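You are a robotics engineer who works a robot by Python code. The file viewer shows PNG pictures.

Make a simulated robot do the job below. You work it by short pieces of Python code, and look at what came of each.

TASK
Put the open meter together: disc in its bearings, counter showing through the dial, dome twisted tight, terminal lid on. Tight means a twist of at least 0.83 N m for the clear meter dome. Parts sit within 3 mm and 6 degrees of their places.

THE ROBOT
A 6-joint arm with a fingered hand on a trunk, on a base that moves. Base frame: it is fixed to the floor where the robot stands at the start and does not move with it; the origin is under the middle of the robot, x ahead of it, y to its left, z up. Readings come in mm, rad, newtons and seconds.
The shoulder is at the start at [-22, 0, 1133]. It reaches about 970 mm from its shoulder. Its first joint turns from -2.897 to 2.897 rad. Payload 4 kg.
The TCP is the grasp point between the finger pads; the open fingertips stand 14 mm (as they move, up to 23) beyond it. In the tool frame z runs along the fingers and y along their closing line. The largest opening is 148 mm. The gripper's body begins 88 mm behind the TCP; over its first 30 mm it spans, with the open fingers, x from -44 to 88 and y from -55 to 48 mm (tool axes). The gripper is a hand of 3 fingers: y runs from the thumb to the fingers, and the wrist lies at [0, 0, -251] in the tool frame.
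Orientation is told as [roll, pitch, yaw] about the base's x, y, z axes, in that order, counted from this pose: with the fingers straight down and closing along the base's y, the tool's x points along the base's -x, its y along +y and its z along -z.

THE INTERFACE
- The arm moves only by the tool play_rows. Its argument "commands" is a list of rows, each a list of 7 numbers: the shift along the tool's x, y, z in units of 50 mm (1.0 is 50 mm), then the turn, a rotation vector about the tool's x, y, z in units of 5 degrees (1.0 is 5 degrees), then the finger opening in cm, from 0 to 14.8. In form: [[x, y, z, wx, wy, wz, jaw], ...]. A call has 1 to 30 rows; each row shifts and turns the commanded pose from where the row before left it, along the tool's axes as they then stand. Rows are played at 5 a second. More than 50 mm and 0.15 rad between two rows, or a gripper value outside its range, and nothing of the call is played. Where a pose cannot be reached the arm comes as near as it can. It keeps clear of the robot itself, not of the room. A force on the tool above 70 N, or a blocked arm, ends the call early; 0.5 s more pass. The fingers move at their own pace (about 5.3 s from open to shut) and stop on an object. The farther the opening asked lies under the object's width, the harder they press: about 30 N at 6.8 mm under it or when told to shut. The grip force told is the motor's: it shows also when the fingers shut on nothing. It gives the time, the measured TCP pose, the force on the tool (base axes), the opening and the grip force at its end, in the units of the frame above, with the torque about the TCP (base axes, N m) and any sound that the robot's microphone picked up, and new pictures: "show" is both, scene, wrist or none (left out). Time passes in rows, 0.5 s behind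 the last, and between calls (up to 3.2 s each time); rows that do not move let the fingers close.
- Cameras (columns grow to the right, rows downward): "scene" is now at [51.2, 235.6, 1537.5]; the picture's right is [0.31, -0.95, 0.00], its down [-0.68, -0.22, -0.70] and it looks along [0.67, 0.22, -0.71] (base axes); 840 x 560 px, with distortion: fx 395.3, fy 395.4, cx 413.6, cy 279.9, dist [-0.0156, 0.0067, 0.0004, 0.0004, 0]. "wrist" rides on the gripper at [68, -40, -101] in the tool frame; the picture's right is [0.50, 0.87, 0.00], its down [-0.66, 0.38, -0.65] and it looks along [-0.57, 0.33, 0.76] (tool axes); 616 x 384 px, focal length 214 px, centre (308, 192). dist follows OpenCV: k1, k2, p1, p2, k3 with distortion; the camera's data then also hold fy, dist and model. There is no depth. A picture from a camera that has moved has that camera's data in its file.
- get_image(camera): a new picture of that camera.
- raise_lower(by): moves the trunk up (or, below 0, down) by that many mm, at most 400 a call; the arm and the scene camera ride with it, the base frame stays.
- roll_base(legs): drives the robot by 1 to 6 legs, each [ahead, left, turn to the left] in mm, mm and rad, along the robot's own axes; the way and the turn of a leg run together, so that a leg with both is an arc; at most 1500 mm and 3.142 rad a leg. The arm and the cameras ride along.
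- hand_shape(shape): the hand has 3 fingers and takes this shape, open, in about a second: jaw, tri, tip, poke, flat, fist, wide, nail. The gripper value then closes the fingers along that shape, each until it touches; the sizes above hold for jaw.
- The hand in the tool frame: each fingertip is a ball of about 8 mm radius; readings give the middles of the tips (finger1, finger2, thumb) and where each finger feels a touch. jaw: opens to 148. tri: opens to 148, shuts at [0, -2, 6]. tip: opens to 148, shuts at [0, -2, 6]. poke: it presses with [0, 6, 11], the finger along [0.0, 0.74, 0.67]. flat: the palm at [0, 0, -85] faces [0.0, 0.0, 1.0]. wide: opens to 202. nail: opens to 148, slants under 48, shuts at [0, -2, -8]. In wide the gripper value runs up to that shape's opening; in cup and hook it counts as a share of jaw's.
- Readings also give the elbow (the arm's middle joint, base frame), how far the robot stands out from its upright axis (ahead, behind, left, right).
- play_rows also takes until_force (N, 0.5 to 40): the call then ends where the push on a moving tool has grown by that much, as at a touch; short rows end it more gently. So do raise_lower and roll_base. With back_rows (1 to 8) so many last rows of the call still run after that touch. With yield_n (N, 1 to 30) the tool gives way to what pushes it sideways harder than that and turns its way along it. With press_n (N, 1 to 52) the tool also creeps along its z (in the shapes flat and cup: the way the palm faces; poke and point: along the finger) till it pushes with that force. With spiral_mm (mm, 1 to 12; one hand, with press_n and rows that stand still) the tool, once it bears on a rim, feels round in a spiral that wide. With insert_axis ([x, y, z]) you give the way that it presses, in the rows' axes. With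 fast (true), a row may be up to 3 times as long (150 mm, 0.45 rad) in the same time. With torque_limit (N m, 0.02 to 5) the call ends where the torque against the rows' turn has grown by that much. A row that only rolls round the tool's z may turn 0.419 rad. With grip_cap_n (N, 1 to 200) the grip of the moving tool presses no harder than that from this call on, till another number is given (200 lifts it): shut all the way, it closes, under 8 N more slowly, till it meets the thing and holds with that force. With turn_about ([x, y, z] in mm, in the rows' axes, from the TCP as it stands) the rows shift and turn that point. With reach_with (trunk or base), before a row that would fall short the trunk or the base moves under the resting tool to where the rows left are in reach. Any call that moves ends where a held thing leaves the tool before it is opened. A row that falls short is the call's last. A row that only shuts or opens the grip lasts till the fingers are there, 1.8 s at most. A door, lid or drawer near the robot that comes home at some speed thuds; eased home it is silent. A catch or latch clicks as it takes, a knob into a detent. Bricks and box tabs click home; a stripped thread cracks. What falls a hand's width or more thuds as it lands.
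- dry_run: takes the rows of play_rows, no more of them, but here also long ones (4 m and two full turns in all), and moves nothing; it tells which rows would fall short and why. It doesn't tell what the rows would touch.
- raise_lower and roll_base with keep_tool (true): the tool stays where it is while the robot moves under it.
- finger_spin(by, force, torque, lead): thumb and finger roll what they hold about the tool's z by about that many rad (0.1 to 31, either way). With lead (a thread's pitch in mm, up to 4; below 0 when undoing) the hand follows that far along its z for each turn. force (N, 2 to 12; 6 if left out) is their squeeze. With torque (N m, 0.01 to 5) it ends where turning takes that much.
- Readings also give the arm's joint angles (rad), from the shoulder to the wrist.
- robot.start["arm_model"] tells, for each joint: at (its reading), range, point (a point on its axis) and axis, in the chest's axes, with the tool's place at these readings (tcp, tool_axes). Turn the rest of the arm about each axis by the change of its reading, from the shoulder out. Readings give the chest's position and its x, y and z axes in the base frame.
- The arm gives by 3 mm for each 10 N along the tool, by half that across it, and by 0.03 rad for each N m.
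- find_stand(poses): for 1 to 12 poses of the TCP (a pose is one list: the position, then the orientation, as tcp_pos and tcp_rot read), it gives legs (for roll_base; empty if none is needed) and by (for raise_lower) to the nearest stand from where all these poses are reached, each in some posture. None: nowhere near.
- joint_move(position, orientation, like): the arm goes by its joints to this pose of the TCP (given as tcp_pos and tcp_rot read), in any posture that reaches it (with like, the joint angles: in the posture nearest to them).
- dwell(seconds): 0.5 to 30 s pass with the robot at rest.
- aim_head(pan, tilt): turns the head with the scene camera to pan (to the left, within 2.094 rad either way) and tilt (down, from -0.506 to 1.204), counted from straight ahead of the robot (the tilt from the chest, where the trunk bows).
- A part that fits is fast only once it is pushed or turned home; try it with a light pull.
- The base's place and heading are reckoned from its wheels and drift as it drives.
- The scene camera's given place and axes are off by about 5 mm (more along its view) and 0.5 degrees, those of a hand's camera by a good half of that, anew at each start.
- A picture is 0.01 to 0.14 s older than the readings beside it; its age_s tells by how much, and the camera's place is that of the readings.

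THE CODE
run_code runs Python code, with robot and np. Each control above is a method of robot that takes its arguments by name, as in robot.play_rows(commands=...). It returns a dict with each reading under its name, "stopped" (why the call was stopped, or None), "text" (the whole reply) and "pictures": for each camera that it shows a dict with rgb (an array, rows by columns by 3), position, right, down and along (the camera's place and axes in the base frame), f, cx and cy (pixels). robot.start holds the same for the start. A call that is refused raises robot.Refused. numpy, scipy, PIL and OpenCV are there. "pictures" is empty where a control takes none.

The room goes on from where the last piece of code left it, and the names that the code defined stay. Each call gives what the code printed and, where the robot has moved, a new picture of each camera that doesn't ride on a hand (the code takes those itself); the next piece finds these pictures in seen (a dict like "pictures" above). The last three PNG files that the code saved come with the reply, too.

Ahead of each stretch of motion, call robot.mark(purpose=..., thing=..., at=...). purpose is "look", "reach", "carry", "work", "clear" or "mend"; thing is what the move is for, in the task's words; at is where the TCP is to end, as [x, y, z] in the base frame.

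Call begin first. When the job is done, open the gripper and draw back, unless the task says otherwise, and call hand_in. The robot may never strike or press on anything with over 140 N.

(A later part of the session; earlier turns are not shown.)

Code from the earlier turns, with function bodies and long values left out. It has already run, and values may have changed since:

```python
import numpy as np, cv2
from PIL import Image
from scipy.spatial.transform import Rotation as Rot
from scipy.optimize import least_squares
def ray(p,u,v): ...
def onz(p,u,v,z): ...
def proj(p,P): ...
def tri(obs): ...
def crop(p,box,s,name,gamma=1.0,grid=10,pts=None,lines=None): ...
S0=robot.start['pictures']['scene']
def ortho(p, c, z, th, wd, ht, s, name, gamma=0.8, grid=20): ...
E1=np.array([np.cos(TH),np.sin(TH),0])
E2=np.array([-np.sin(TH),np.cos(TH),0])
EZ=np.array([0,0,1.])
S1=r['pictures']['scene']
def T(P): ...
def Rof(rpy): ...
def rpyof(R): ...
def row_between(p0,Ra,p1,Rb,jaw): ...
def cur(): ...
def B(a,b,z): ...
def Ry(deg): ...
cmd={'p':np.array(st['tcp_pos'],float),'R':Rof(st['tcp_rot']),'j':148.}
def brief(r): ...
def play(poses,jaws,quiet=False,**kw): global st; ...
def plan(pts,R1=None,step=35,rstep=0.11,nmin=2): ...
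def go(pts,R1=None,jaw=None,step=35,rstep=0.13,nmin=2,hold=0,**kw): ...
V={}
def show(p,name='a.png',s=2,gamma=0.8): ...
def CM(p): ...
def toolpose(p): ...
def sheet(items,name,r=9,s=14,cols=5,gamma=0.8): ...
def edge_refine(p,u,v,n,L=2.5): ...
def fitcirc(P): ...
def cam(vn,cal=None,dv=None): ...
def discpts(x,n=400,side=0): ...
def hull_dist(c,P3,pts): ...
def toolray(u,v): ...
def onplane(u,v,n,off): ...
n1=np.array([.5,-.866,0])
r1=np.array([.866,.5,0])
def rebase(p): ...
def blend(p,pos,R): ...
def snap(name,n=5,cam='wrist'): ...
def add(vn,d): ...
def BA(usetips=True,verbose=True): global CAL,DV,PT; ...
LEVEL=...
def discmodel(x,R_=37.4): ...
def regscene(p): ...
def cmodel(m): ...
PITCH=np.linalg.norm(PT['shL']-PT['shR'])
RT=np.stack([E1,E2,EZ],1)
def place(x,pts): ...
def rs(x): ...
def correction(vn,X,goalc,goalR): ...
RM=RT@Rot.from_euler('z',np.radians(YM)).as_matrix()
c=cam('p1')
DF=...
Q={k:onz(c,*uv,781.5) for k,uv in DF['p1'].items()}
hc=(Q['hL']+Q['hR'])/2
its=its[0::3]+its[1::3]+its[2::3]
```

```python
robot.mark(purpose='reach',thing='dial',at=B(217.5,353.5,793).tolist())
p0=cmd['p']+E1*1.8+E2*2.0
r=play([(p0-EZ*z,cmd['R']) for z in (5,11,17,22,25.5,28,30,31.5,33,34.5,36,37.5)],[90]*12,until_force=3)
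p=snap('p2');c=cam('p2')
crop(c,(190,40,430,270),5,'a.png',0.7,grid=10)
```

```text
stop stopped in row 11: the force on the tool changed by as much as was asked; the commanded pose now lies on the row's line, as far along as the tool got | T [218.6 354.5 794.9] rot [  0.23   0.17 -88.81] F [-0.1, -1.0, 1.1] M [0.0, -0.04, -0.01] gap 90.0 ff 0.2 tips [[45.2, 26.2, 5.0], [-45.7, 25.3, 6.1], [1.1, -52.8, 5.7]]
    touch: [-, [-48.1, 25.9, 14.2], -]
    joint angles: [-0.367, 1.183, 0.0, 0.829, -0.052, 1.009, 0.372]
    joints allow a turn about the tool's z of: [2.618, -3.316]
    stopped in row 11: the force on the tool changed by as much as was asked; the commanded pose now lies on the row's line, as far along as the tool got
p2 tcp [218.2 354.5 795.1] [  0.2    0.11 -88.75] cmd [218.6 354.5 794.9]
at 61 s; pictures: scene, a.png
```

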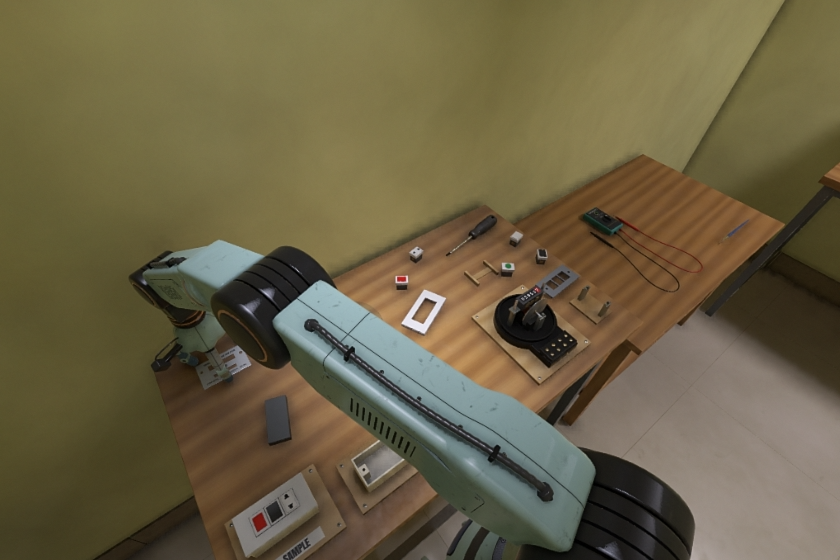

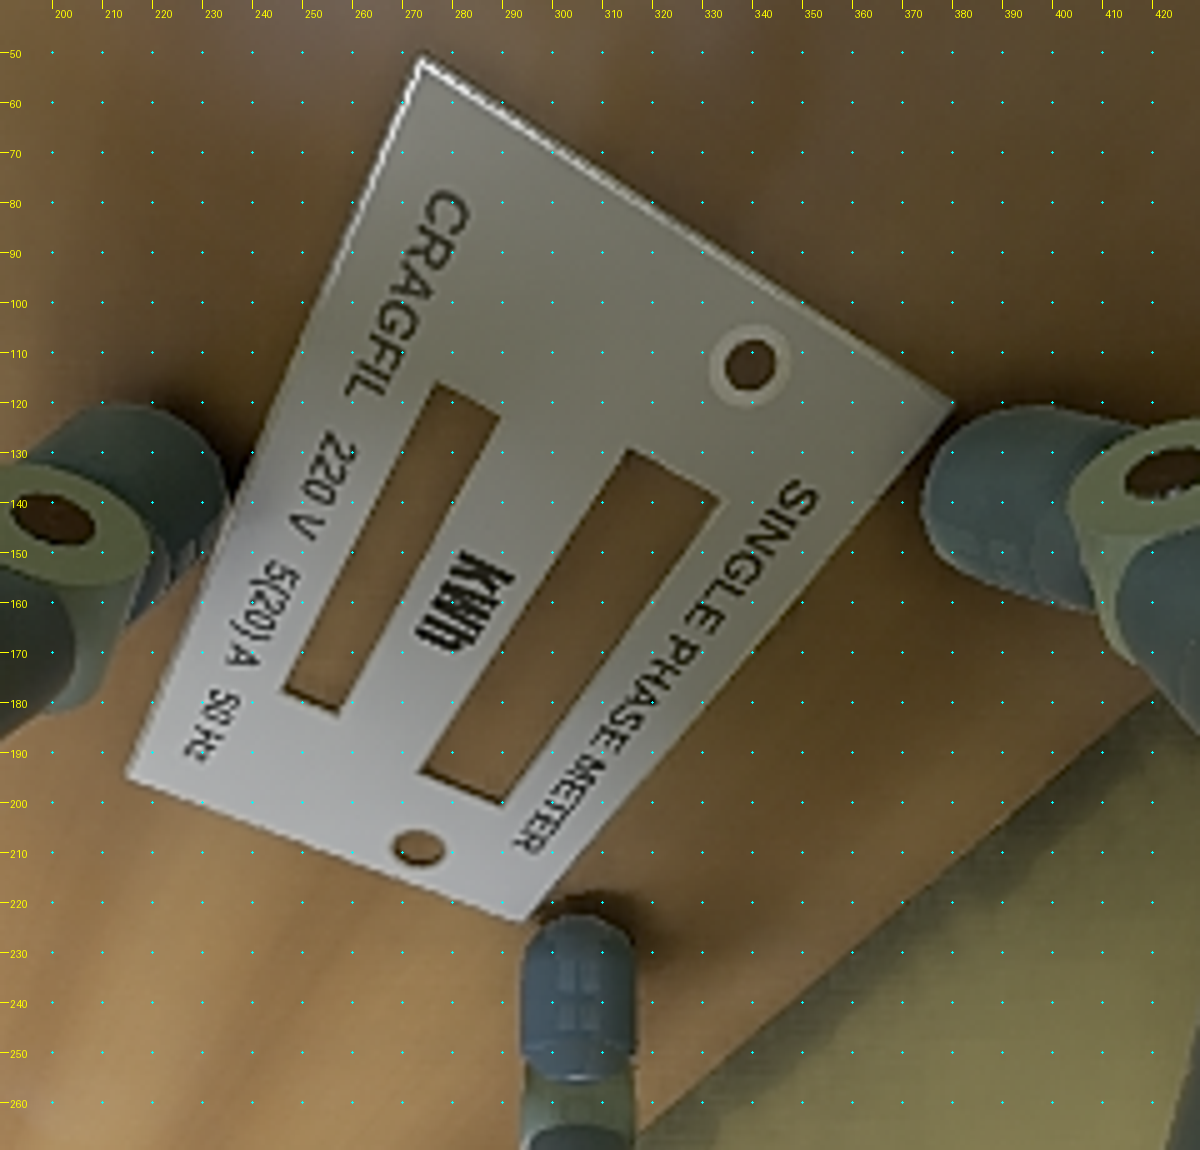

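```python
robot.mark(purpose='reach',thing='dial',at=B(218,354,793).tolist())
r=play([(cmd['p'],cmd['R'])]*9,[90,90]+[0]*7,grip_cap_n=5,press_n=4)
p=snap('p3');c=cam('p3')
crop(c,(190,40,430,270),5,'a.png',0.7,grid=10)
```

```text
stop None | T [217.3 353.9 783.2] rot [  0.23   0.17 -88.81] F [0.6, 0.2, 1.1] M [0.0, 0.0, 0.01] gap 0.0 ff 2.7 tips [[5.8, 3.4, -7.2], [-5.7, 3.1, -7.0], [0.3, -8.4, -7.0]]
    mean force: [0.14, 0.0, 1.09]
    joint angles: [-0.367, 1.204, 0.0, 0.819, -0.051, 1.0, 0.372]
    joints allow a turn about the tool's z of: [2.618, -3.316]
p3 tcp [217.1 353.8 783.8] [  0.22   0.11 -88.78] cmd [217.3 353.9 783.2]
at 68 s; pictures: scene, a.png
```

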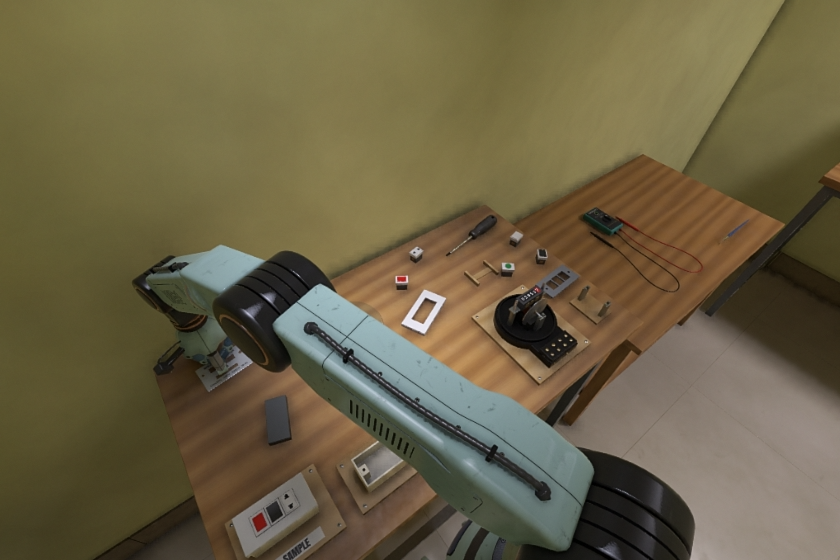

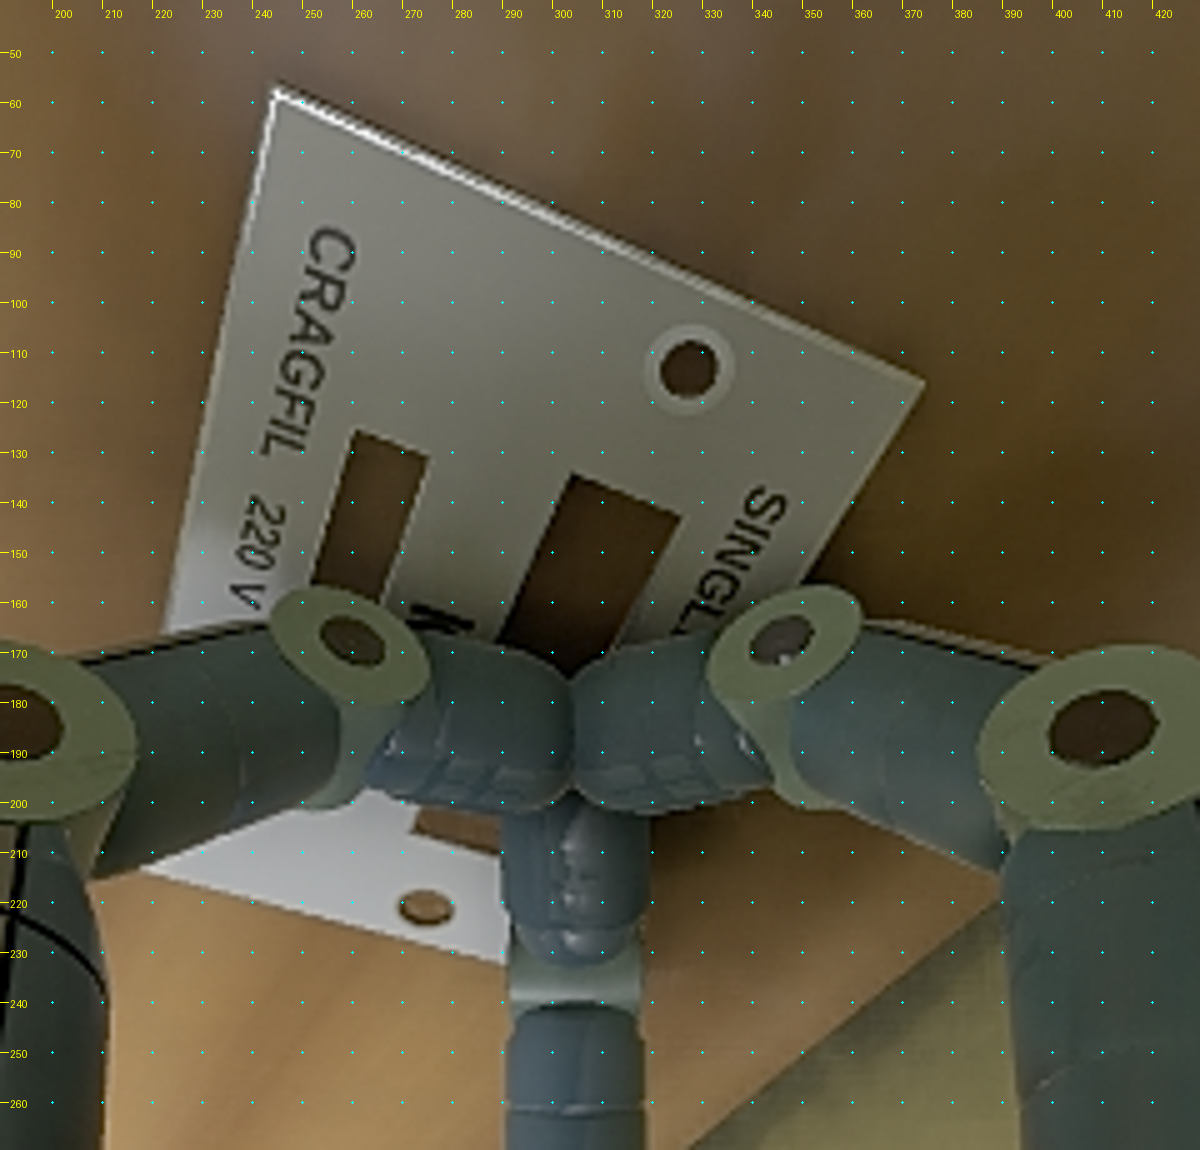

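```python
robot.mark(purpose='mend',thing='dial',at=B(217,354,803).tolist())
p0=cmd['p'].copy()
for i,(dz,j) in enumerate([(8,24),(14,48),(18,62),(19,76)]):
    r=play([(p0+EZ*dz,cmd['R'])]*2,[j]*2)
    snap('q%d'%i)
ims=[np.asarray(V['q%d'%i]['rgb'][100:300,90:520]) for i in range(4)]
for i in range(4): crop(V['q%d'%i],(90,100,520,280),3,'t%d.png'%i,0.6,grid=20)
S=Image.new('RGB',(1290,1080));S.paste(Image.open('t0.png'),(0,0));S.paste(Image.open('t1.png'),(0,540));S.save('a.png')
S=Image.new('RGB',(1290,1080));S.paste(Image.open('t2.png'),(0,0));S.paste(Image.open('t3.png'),(0,540));S.save('b.png')
crop(V['q3'],(200,30,400,240),6,'c.png',0.7)
```

```text
stop None | T [217.2 355.7 793.7] rot [  0.23   0.17 -88.81] F [0.1, -0.5, 0.0] M [-0.01, 0.01, -0.04] gap 22.6 ff 0.1 tips [[18.0, 10.5, -7.8], [-18.0, 9.3, -8.3], [0.0, -20.0, -8.4]]
    joint angles: [-0.367, 1.187, 0.0, 0.829, -0.051, 1.005, 0.372]
    joints allow a turn about the tool's z of: [2.618, -3.316]
q0 tcp [217.8 355.4 793.1] [  0.19   0.14 -88.72] cmd [217.3 353.9 791.2]
stop None | T [217.  353.4 798.4] rot [  0.23   0.17 -88.81] F [-0.3, -0.3, 0.1] M [0.0, -0.01, 0.02] gap 48.7 ff 0.1 tips [[27.0, 15.8, -7.5], [-28.6, 15.8, -7.9], [-0.1, -32.1, -7.8]]
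    joint angles: [-0.367, 1.173, 0.0, 0.841, -0.051, 1.009, 0.372]
    joints allow a turn about the tool's z of: [2.618, -3.316]
q1 tcp [217.1 354.  798.7] [  0.19   0.13 -88.78] cmd [217.3 353.9 797.2]
stop None | T [217.5 353.7 803.1] rot [  0.23   0.17 -88.81] F [0.2, 0.0, 0.3] M [-0.03, 0.03, -0.03] gap 60.7 ff 0.1 tips [[33.8, 20.1, -0.7], [-34.0, 19.7, 0.4], [0.3, -39.9, 1.1]]
    joint angles: [-0.367, 1.164, 0.0, 0.845, -0.051, 1.012, 0.372]
    joints allow a turn about the tool's z of: [2.618, -3.316]
q2 tcp [217.1 353.3 803.5] [  0.19   0.09 -88.8 ] cmd [217.3 353.9 801.2]
stop None | T [217.6 353.8 803.1] rot [  0.23   0.17 -88.81] F [-1.1, -0.3, -0.5] M [-0.01, 0.03, 0.01] gap 75.7 ff 0.0 tips [[39.5, 23.1, 6.0], [-40.0, 23.6, 6.0], [-0.1, -46.3, 5.7]]
    joint angles: [-0.367, 1.164, 0.0, 0.845, -0.051, 1.012, 0.372]
    joints allow a turn about the tool's z of: [2.618, -3.316]
q3 tcp [217.2 353.4 803.5] [  0.19   0.09 -88.8 ] cmd [217.3 353.9 802.2]
at 71 s; pictures: scene, a.png, b.png, c.png
```

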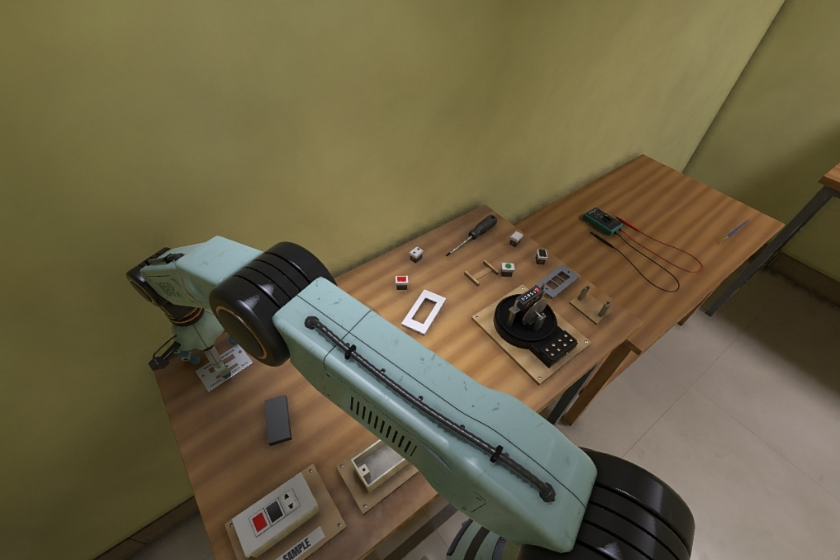

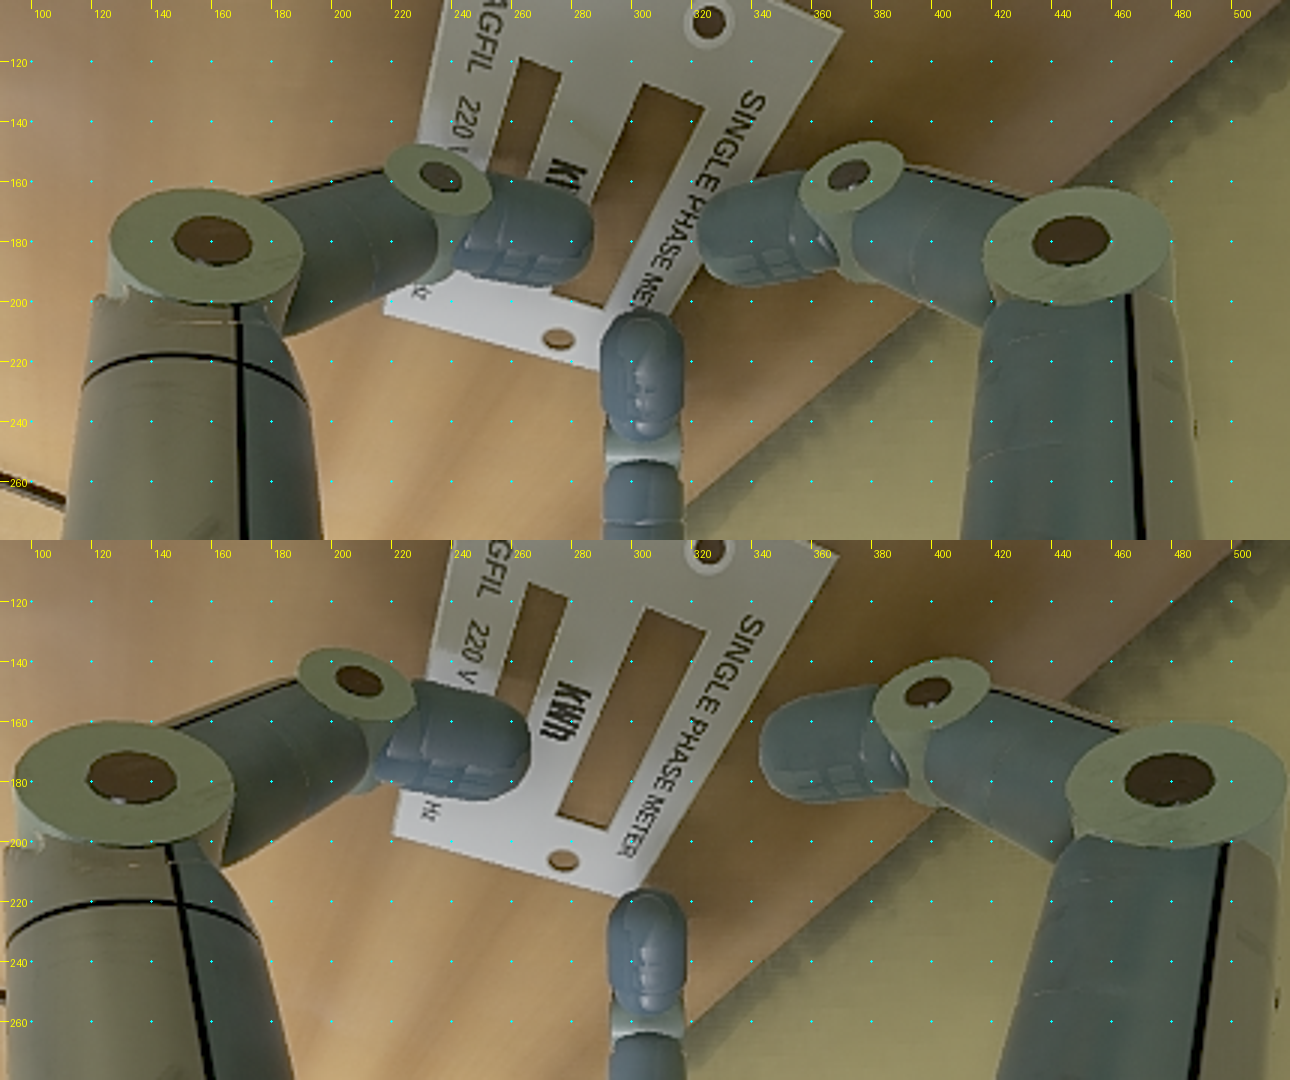

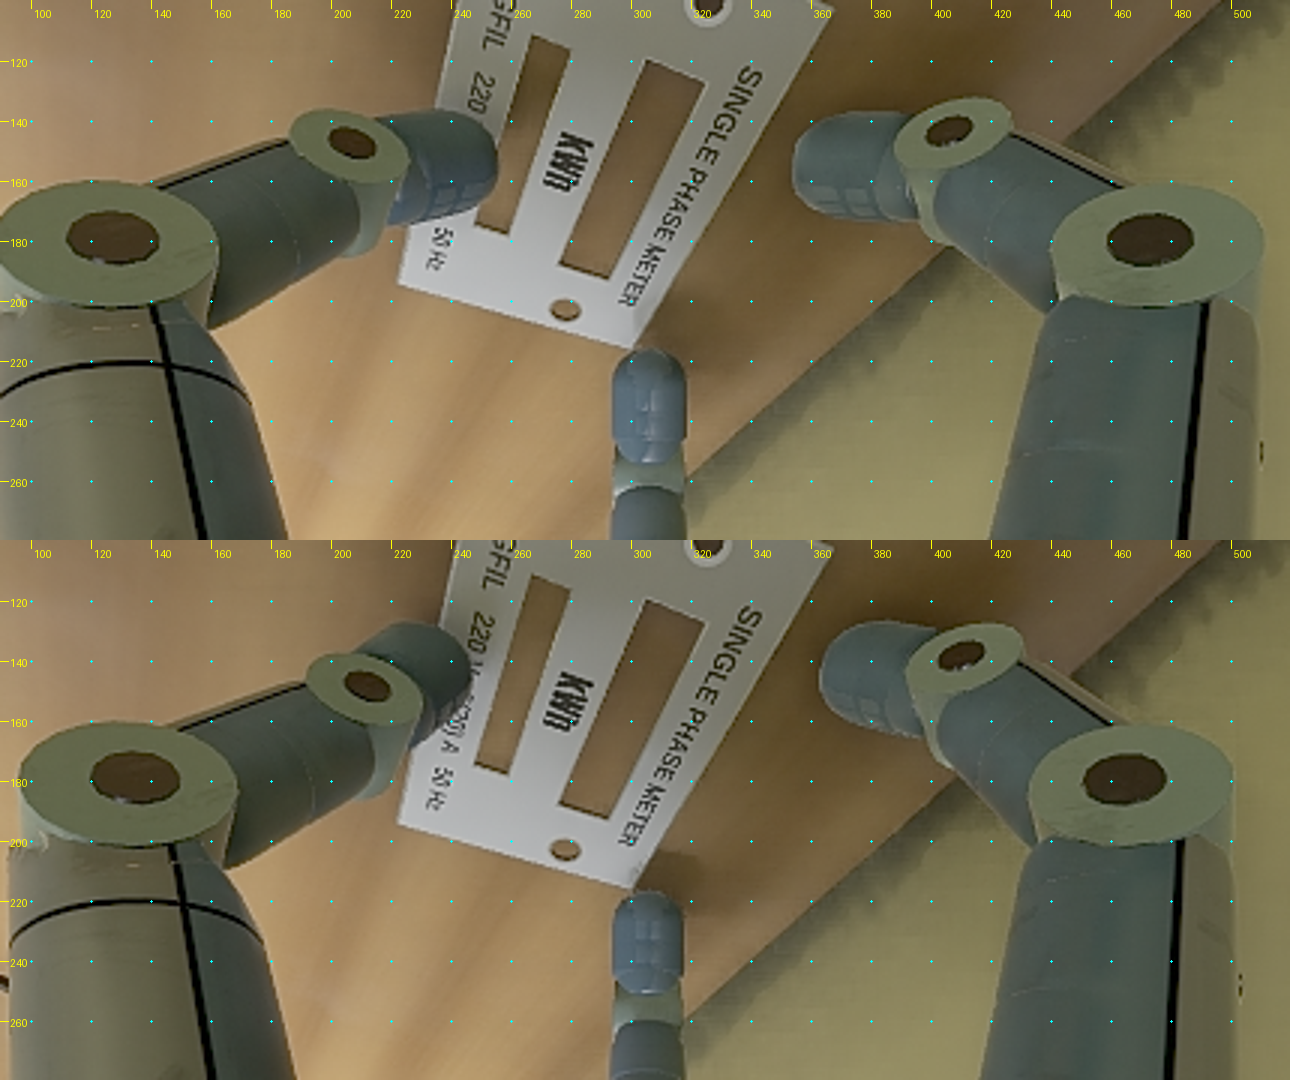

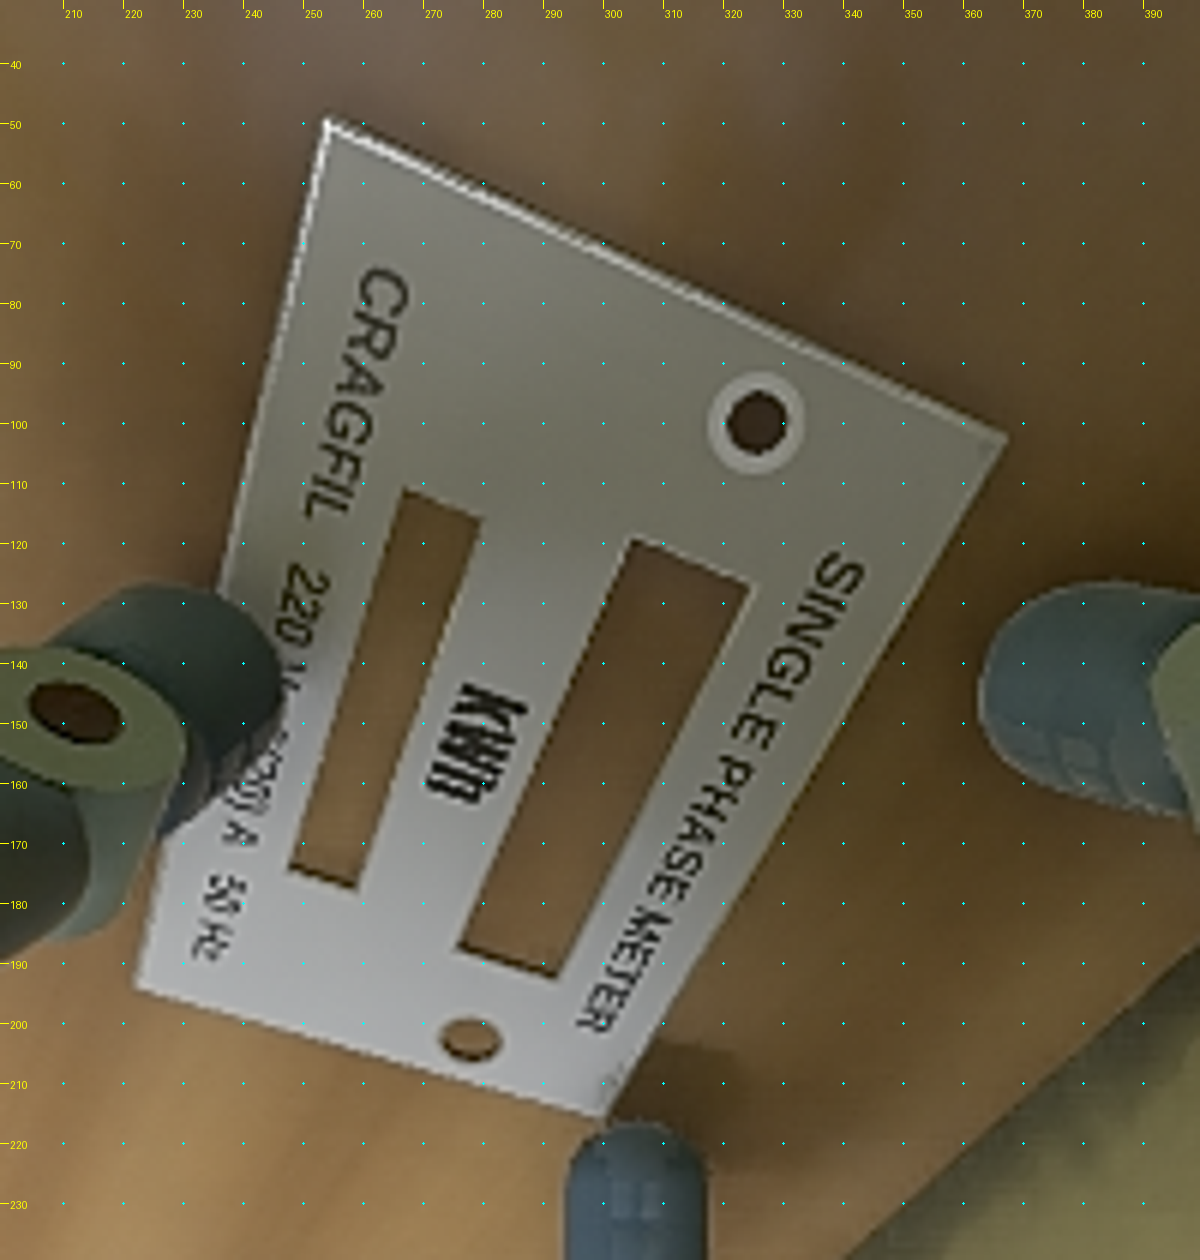

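```python
for nm,a,c_ in [('p3',(260,167.5),(346,167.3)),('q0',(236.5,158.5),(372.5,157.5)),('q1',(209.5,146.5),(399,150)),('q2',(207,147.5),(406,143)),('q3',(212,148.5),(410,138))]:
    A=onplane(*a,[1,0,0],9.5);Cq=onplane(*c_,n1,9.5);tp=V[nm]['tips']
    print(nm,'thumb dip',(-A[1]).round(1),A[2].round(1),'slant',np.degrees(np.arctan2(-A[1]+tp[2][1],tp[2][2]-A[2])).round(0),'| f1',(Cq@r1).round(1),Cq[2].round(1),'slant',np.degrees(np.arctan2(Cq@r1-tp[0]@r1,tp[0][2]-Cq[2])).round(0))
DF['p2']={'nl':(273.6,51),'fl':(380.3,120.3),'fr':(294.5,224),'nr':(214.5,195),'hL':(339.6,112.4),'hR':(273.4,209),'wnl':(315.2,128.9),'wfl':(334,139.5),'wfr':(289.8,201),'wnr':(273,194),'snl':(276.8,115.8),'sfl':(290,123),'sfr':(257,182.8),'snr':(245.7,177.5)}
DF['q3']={'nl':(253.8,49.2),'fl':(367.3,102.4),'fr':(299.8,216),'nr':(221.9,194.3),'hL':(325.6,99.9),'hR':(277.8,202.7),'wnl':(305,119),'wfl':(324.8,127),'wfr':(292.3,192.8),'wnr':(275.5,187.6),'snl':(266.7,110.5),'sfl':(280,116),'sfr':(258.8,178),'snr':(247.3,174.3)}
def dmodel(m):
    L,yn,yf,wl,ww,sl,s0,s1=m;h=PITCH/2
    return {'nl':(yn,L,0),'fl':(yf,L,0),'fr':(yf,-L,0),'nr':(yn,-L,0),'hL':(0,h,0),'hR':(0,-h,0),'wnl':(-ww,wl,0),'wfl':(ww,wl,0),'wfr':(ww,-wl,0),'wnr':(-ww,-wl,0),'snl':(s0,sl,0),'sfl':(s1,sl,0),'sfr':(s1,-sl,0),'snr':(s0,-sl,0)}
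def rs(x):
    M=dmodel(x[:8]);return np.concatenate([(proj(cam(v),place(x[8+6*i:14+6*i],[M[k] for k in o]))-list(o.values())).ravel() for i,(v,o) in enumerate(DF.items())])
s=least_squares(rs,[50,-41.5,21.7,28,6.6,24,-28,-20]+[215,354,781,0,0,1]*3);DMOD=s.x[:8];DM=dmodel(DMOD)
print(DMOD.round(2),'\n',s.x[8:].reshape(3,6).round(2),s.fun.std());DXQ=s.x[-6:]
```

```text
p3 thumb dip 29.5 -16.1 slant 67.0 | f1 28.2 -14.8 slant 70.0
q0 thumb dip 40.5 -17.1 slant 67.0 | f1 40.9 -16.3 slant 67.0
q1 thumb dip 52.4 -17.1 slant 65.0 | f1 51.8 -19.1 slant 61.0
q2 thumb dip 53.0 -18.5 slant 34.0 | f1 55.6 -16.5 slant 46.0
q3 thumb dip 51.1 -17.7 slant 12.0 | f1 58.1 -14.3 slant 31.0
[ 49.91 -41.68  21.67  28.15   6.51  24.14 -28.14 -20.09] 
 [[215.38 353.87 780.69   0.3   -0.16   1.11]
 [215.42 353.8  781.09   0.27   0.35   1.16]
 [211.72 352.82 781.46   0.04   0.27   8.41]] 0.18664649119941357
at 71 s; pictures: none, as the robot has not moved
```

```python
Rg=Ry(-90+60+DXQ[5]);tg=place(np.r_[DXQ[:3],0,0,DXQ[5]],[(-34.2,0,0)])[0];tg[2]=790
print(T(tg),[ (Rot.from_euler('z',-np.radians(DXQ[5])).apply(T(tg+Rg@np.array(t))-DXQ[:3])).round(1) for t in [(30.3,17.5,0),(-30.3,17.5,0),(0,-35,0)]])
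robot.mark(purpose='mend',thing='dial',at=(tg-EZ*8).tolist())
go([(cmd['p']+tg)/2+EZ*4,tg],Rg,jaw=54,step=20,rstep=0.14)
p=snap('r1');c=cam('r1')
crop(c,(170,90,440,280),5,'a.png',0.7,grid=10,pts=proj(c,place(DXQ,list(DM.values()))))
```

```text
[177.9 347.8 790. ] [array([-51.7,  30.3,   8.5]), array([ 0.8, -0. ,  8.5]), array([-51.7, -30.3,   8.5])]
stop None | T [177.2 348.7 790.5] rot [  0.06   0.23 -21.66] F [0.3, 0.1, -0.1] M [0.0, 0.02, 0.01] gap 53.7 ff 0.0 tips [[30.3, 18.6, -5.1], [-30.1, 17.0, -5.6], [0.1, -35.7, -4.0]]
    joint angles: [-0.379, 1.065, 0.0, 1.107, -0.056, 0.857, -0.777]
    joints allow a turn about the tool's z of: [3.665, -2.094]
r1 tcp [177.6 348.6 790.9] [  0.02   0.23 -21.64] cmd [177.9 347.8 790. ]
at 73 s; pictures: scene, a.png
```

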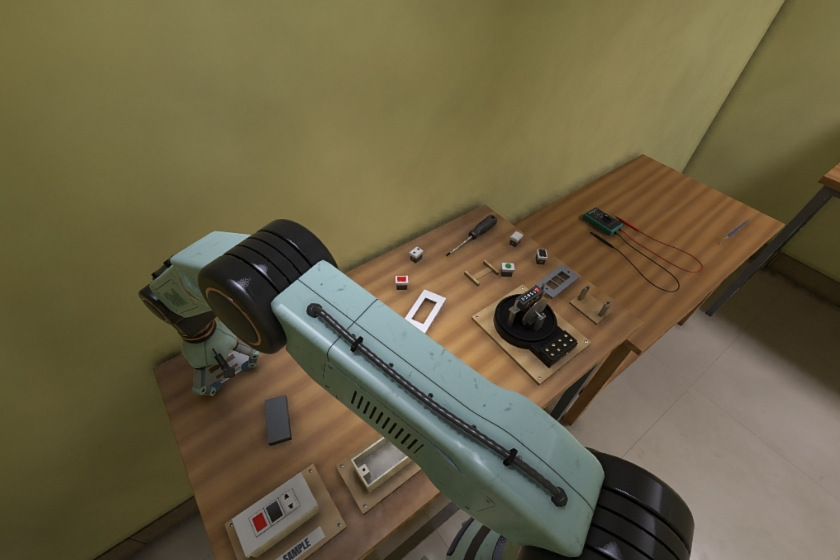

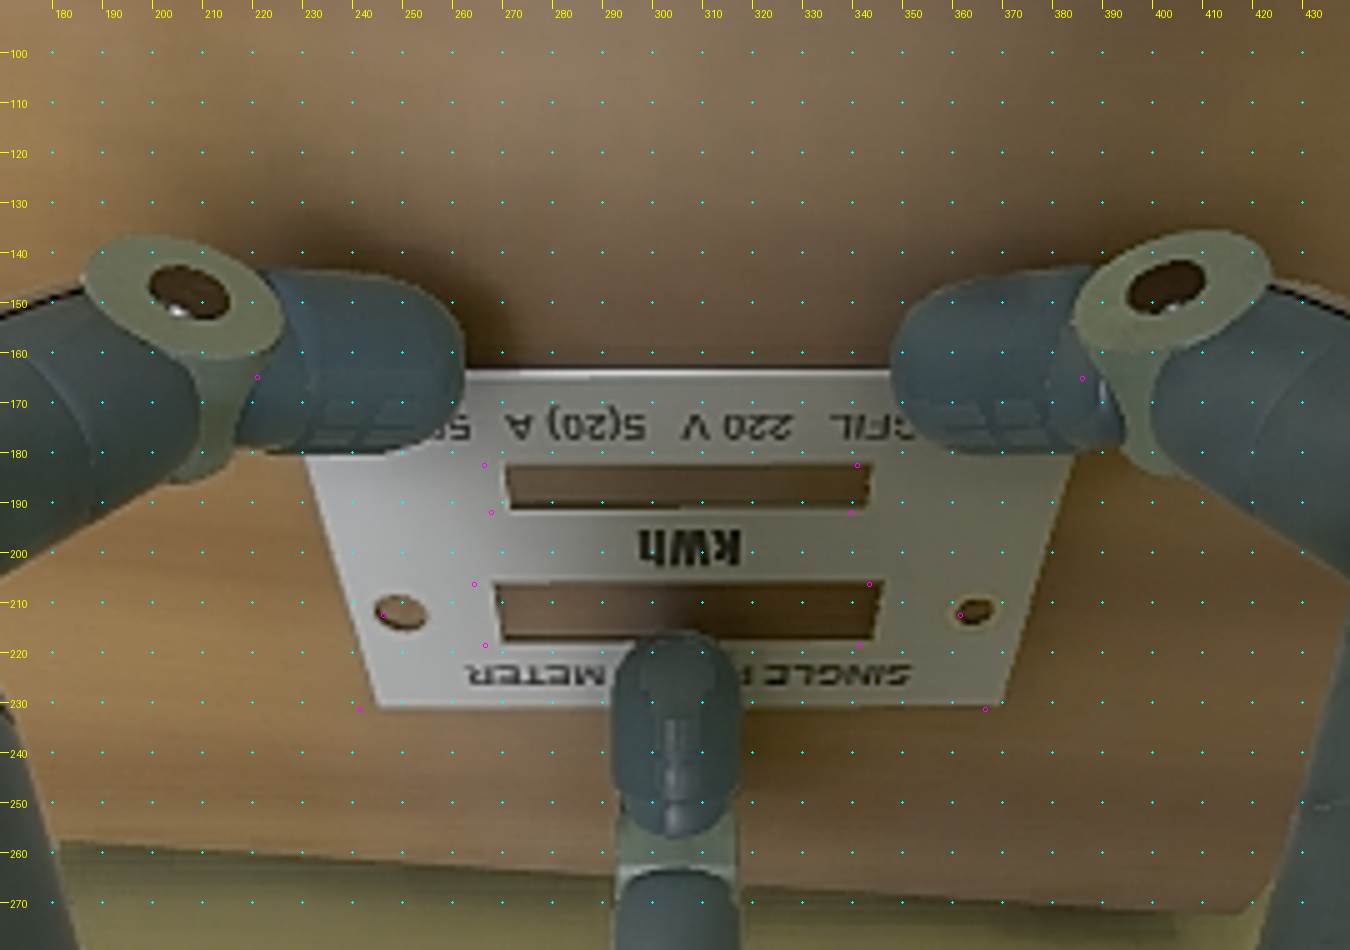

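```python
DF['r1']={'fl':(370.2,230.7),'fr':(245,231.3),'hL':(364.2,211.8),'hR':(249.6,212),'wnl':(346.5,205.5),'wfl':(344.3,217.4),'wfr':(270,217.9),'wnr':(267.9,205.9),'snl':(344.1,181.9),'sfl':(342.8,191),'sfr':(271.4,191.3),'snr':(270,182.2)}
for v in ('q3','r1'): add(v,{'D2'+k:uv for k,uv in DF[v].items()})
for v in ('p1','p2'): add(v,{'D1'+k:uv for k,uv in DF[v].items() if k in('nl','fl','fr','nr','hL','hR')})
add('W5',{'D1hL':(385.3,222.8),'D1hR':(361.2,212.3)})
LEVEL+= [['D2'+k for k in DM],['D1'+k for k in DM]]
BA()
def fitdial(v,x0,obs=None):
    o=DF[v] if obs is None else obs;c=cam(v)
    s=least_squares(lambda x:(proj(c,place(x,[DM[k] for k in o]))-list(o.values())).ravel(),x0)
    print(v,'dial',s.x.round(2),'rms',s.fun.std().round(2),'sd',(np.sqrt(np.diag(np.linalg.inv(s.jac.T@s.jac)))*.25).round(2))
    Ro=RT@Rot.from_rotvec(np.radians(s.x[3:])).as_matrix()
    print(' tips in dial frame',[(Ro.T@(c['tcp']+c['R']@t-B(*s.x[:3]))).round(1).tolist() for t in V[v]['tips']])
    return s.x
X=fitdial('r1',DXQ)
```

```text
cal [ 2.12  0.06  1.72 -3.43  4.18 -1.49  8.26] sd [0.49 0.43 1.04 1.35 1.58 1.05 0.31] cost 96.6 344
W0 [4.04 4.41 1.53 1.11 0.29 8.68]
W3 [ 1.83  0.22 -0.33  1.1  -0.21  5.46]
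W5 [-0.09 -0.11  0.11  0.13  0.25 -0.18]
c1 [ 0.85  0.19  0.44  0.17 -0.42 -0.79]
c2 [-0.08 -0.23 -0.37  0.81  0.98 -0.1 ]
c4 [ 0.17 -0.25  0.18 -0.15 -0.23  0.26]
d1 [ 0.15 -0.1   0.3   0.23 -0.8  -1.01]
d2 [ 0.36  0.26 -0.13 -0.1   0.02 -0.1 ]
d3 [-0.36 -0.25 -0.04 -0.06  0.25  0.26]
e1 [-0.83  0.15  0.14 -0.88  0.14  2.48]
e2 [-0.23  0.22 -0.36  0.58 -0.7   1.35]
e5 [ 0.01 -0.08 -0.15 -0.84  0.12 -0.82]
m1 [ 0.07  0.23 -0.19 -0.3   0.92 -0.45]
p1 [ 0.01  0.    0.08 -0.26  0.03  0.34]
p2 [-0.03 -0.05 -0.12  0.36 -0.04 -0.42]
q3 [-0.67  0.21 -0.37 -0.04  0.15  0.83]
r1 [ 0.67 -0.21  0.37  0.27  0.12 -0.97]
  big ('j_nr', 'c4') [ 0.06 -0.74]
  big ('k_fr', 'e5') [-0.9   0.14]
r1 dial [211.83 354.28 781.25   0.25  -0.14   8.79] rms 0.22 sd [0.18 0.06 0.18 0.17 0.27 0.14]
 tips in dial frame [[-50.9, 30.5, 15.2], [0.3, -1.5, 15.5], [-52.4, -31.6, 14.2]]
at 73 s; pictures: none, as the robot has not moved
```

```python
p0=cmd['p']+E1*0.5+E2*1.2
r=play([(p0-EZ*z,cmd['R']) for z in (2.5,5,6.5,8,9,10,11,12,13)],[54]*9,until_force=4)
p=snap('r2');c=cam('r2')
crop(c,(170,90,440,280),5,'a.png',0.7,grid=10,pts=proj(c,place(X,list(DM.values()))))
```

```text
stop stopped in row 7: the force on the tool changed by as much as was asked; the commanded pose now lies on the row's line, as far along as the tool got | T [177.9 350.2 782.7] rot [ -0.06   0.23 -21.72] F [0.7, -0.1, 1.4] M [0.01, 0.01, -0.01] gap 53.7 ff 0.0 tips [[30.3, 18.6, -5.1], [-30.1, 17.0, -5.6], [0.4, -35.2, -4.5]]
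    touch: [-, -, [-2.6, -32.5, 4.3]]
    joint angles: [-0.38, 1.082, 0.0, 1.094, -0.058, 0.853, -0.773]
    joints allow a turn about the tool's z of: [3.665, -2.094]
    stopped in row 7: the force on the tool changed by as much as was asked; the commanded pose now lies on the row's line, as far along as the tool got
r2 tcp [178.1 349.5 783.6] [ -0.02   0.19 -21.72] cmd [177.9 350.2 782.7]
at 75 s; pictures: scene, a.png
```

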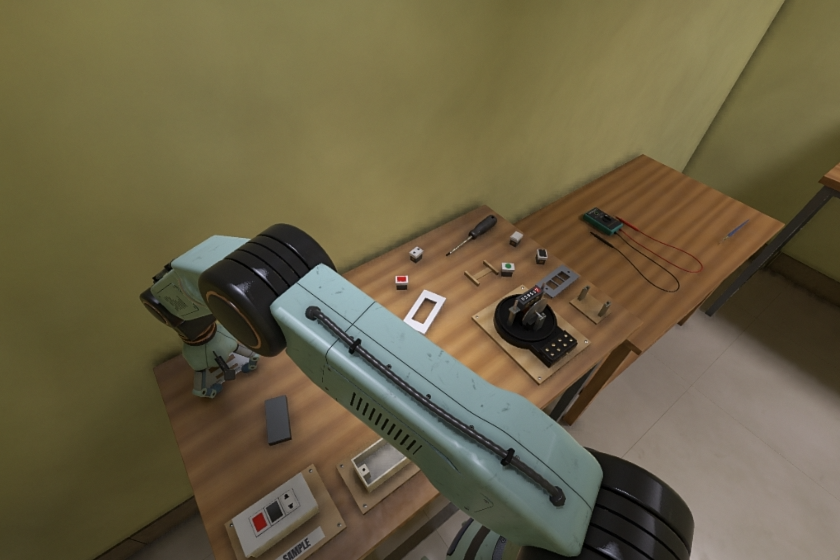

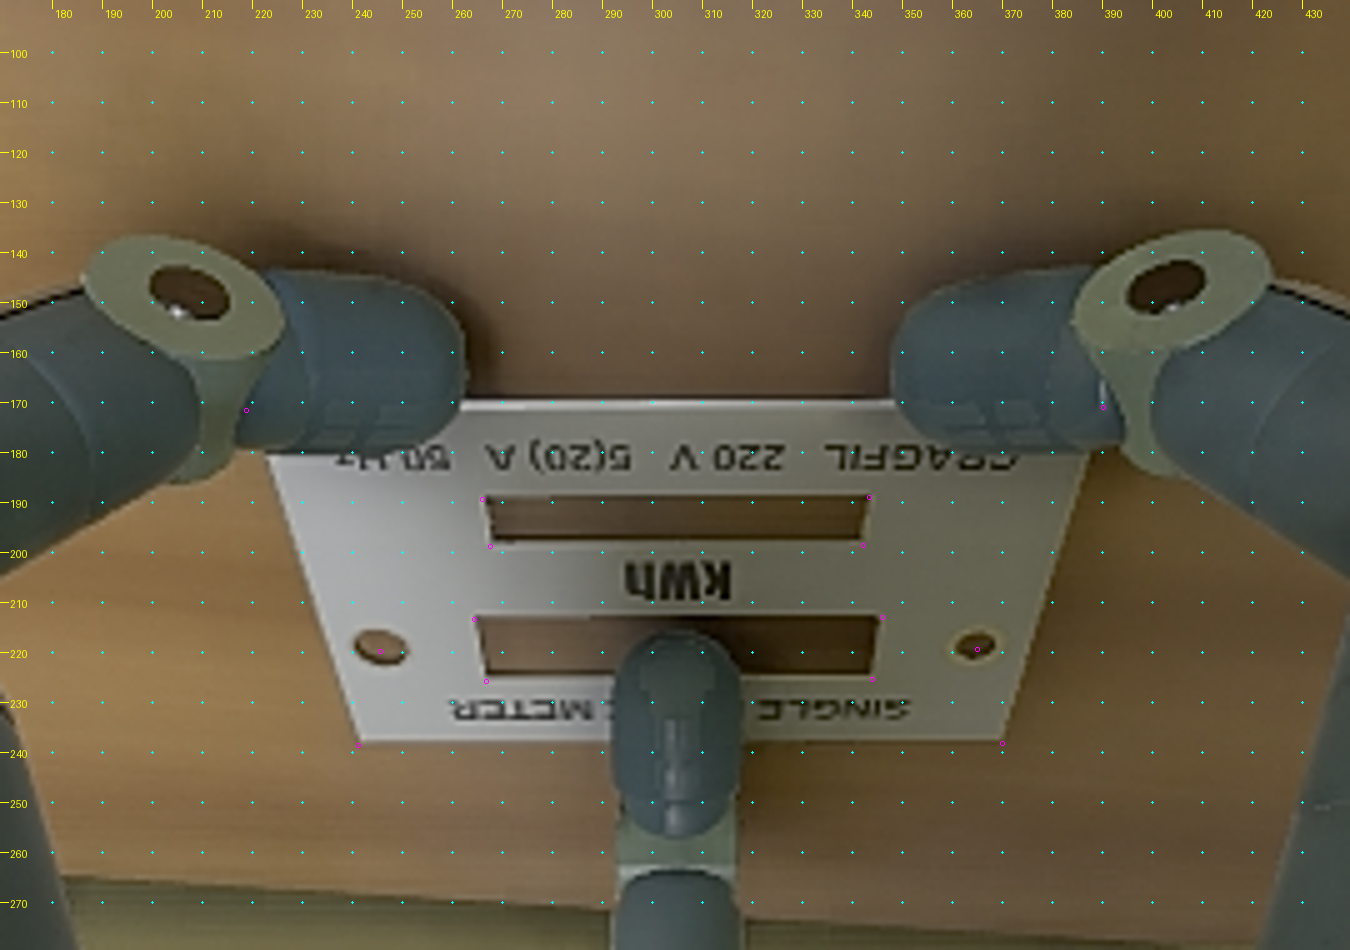

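```python
r=play([(cmd['p']+E1*1.2,cmd['R'])]*6,[48]*6,press_n=5,grip_cap_n=8)
p=snap('r3');c=cam('r3')
crop(c,(170,90,440,280),5,'a.png',0.7,grid=10,pts=proj(c,place(X,list(DM.values()))))
```

```text
stop None | T [179.8 349.6 779.1] rot [  0.17   0.17 -21.66] F [0.7, 0.2, 2.6] M [0.06, -0.02, 0.02] gap 47.3 ff 1.0 tips [[26.3, 14.8, -7.6], [-27.4, 16.2, -8.0], [-0.2, -31.0, -9.2]]
    mean force: [-0.28, 0.04, 2.23]
    touch: [[20.7, 14.6, 0.4], [-24.5, 12.2, 0.1], -]
    joint angles: [-0.379, 1.094, 0.0, 1.082, -0.056, 0.85, -0.775]
    joints allow a turn about the tool's z of: [3.665, -2.094]
r3 tcp [179.5 349.1 779.1] [  0.16   0.1  -21.7 ] cmd [179.8 349.6 779.1]
at 77 s; pictures: scene, a.png
```

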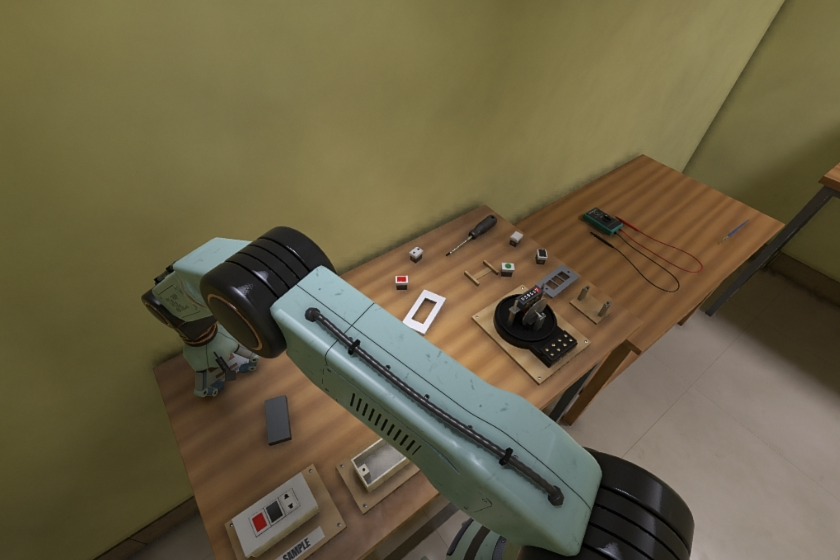

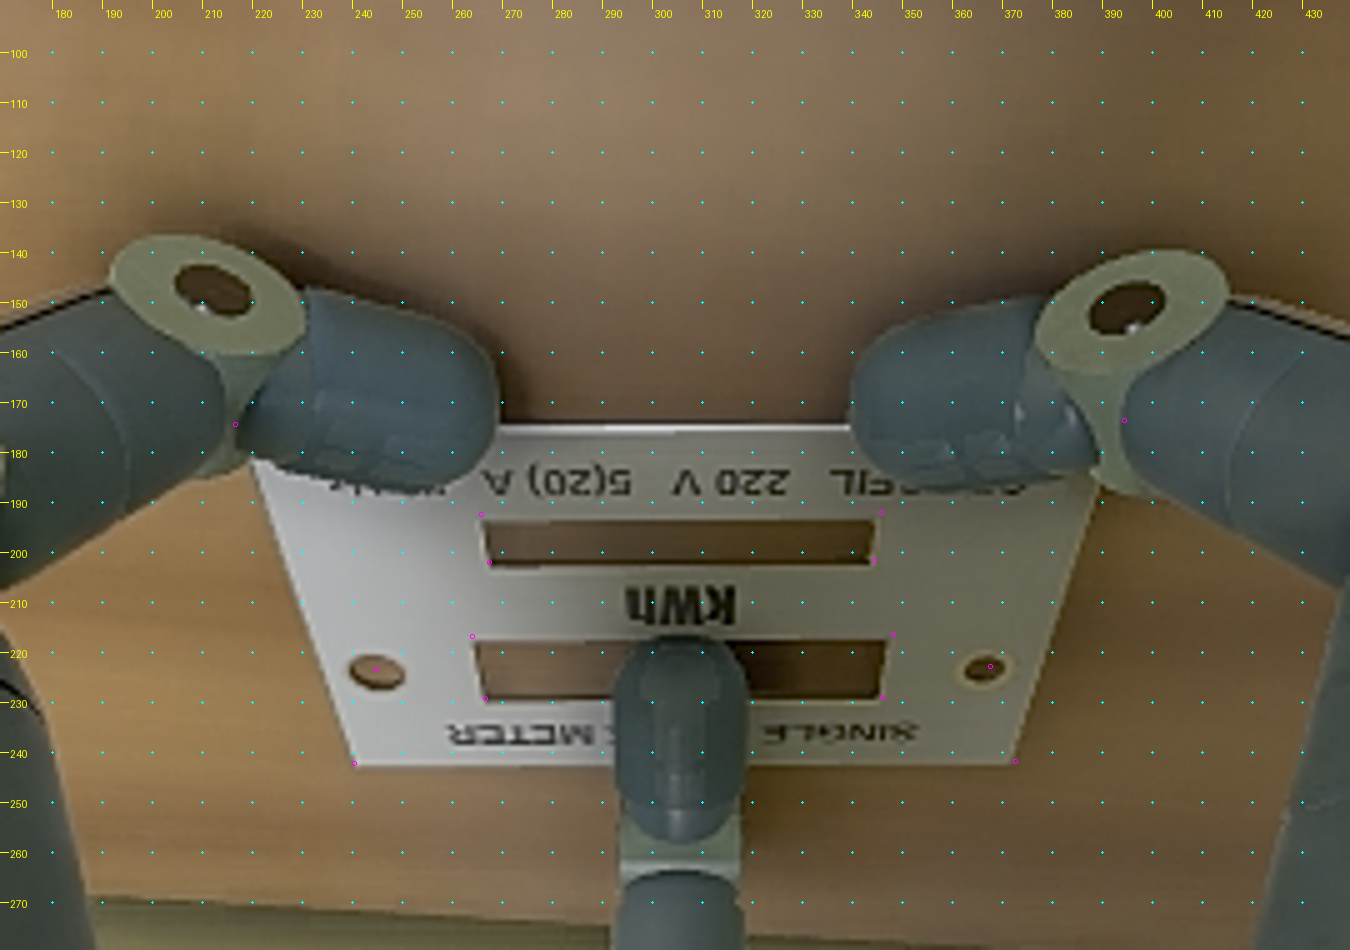

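```python
Rn=cmd['R']@Rot.from_euler('x',np.radians(-1.0)).as_matrix()
r=play([(cmd['p'],Rn)]*8,[48]*4+[20]*4,press_n=5,grip_cap_n=6)
p=snap('r4');c=cam('r4')
crop(c,(170,90,440,280),5,'a.png',0.7,grid=10,pts=proj(c,place(X,list(DM.values()))))
```

```text
stop None | T [179.9 349.2 778.8] rot [  0.86   0.29 -21.72] F [-0.7, -0.9, 6.8] M [-0.03, -0.11, 0.07] gap 43.7 ff 5.7 tips [[24.5, 13.2, -8.3], [-27.4, 16.2, -8.0], [0.1, -30.7, -8.9]]
    mean force: [-0.04, -0.34, 4.93]
    touch: [[19.0, 15.2, -0.9], [-25.6, 10.6, -0.6], [-2.8, -26.0, -1.2]]
    joint angles: [-0.375, 1.089, 0.0, 1.093, -0.045, 0.834, -0.785]
    joints allow a turn about the tool's z of: [3.665, -2.094]
r4 tcp [180.1 348.8 779.1] [  0.86   0.2  -21.76] cmd [179.9 349.2 778.8]
at 79 s; pictures: scene, a.png
```

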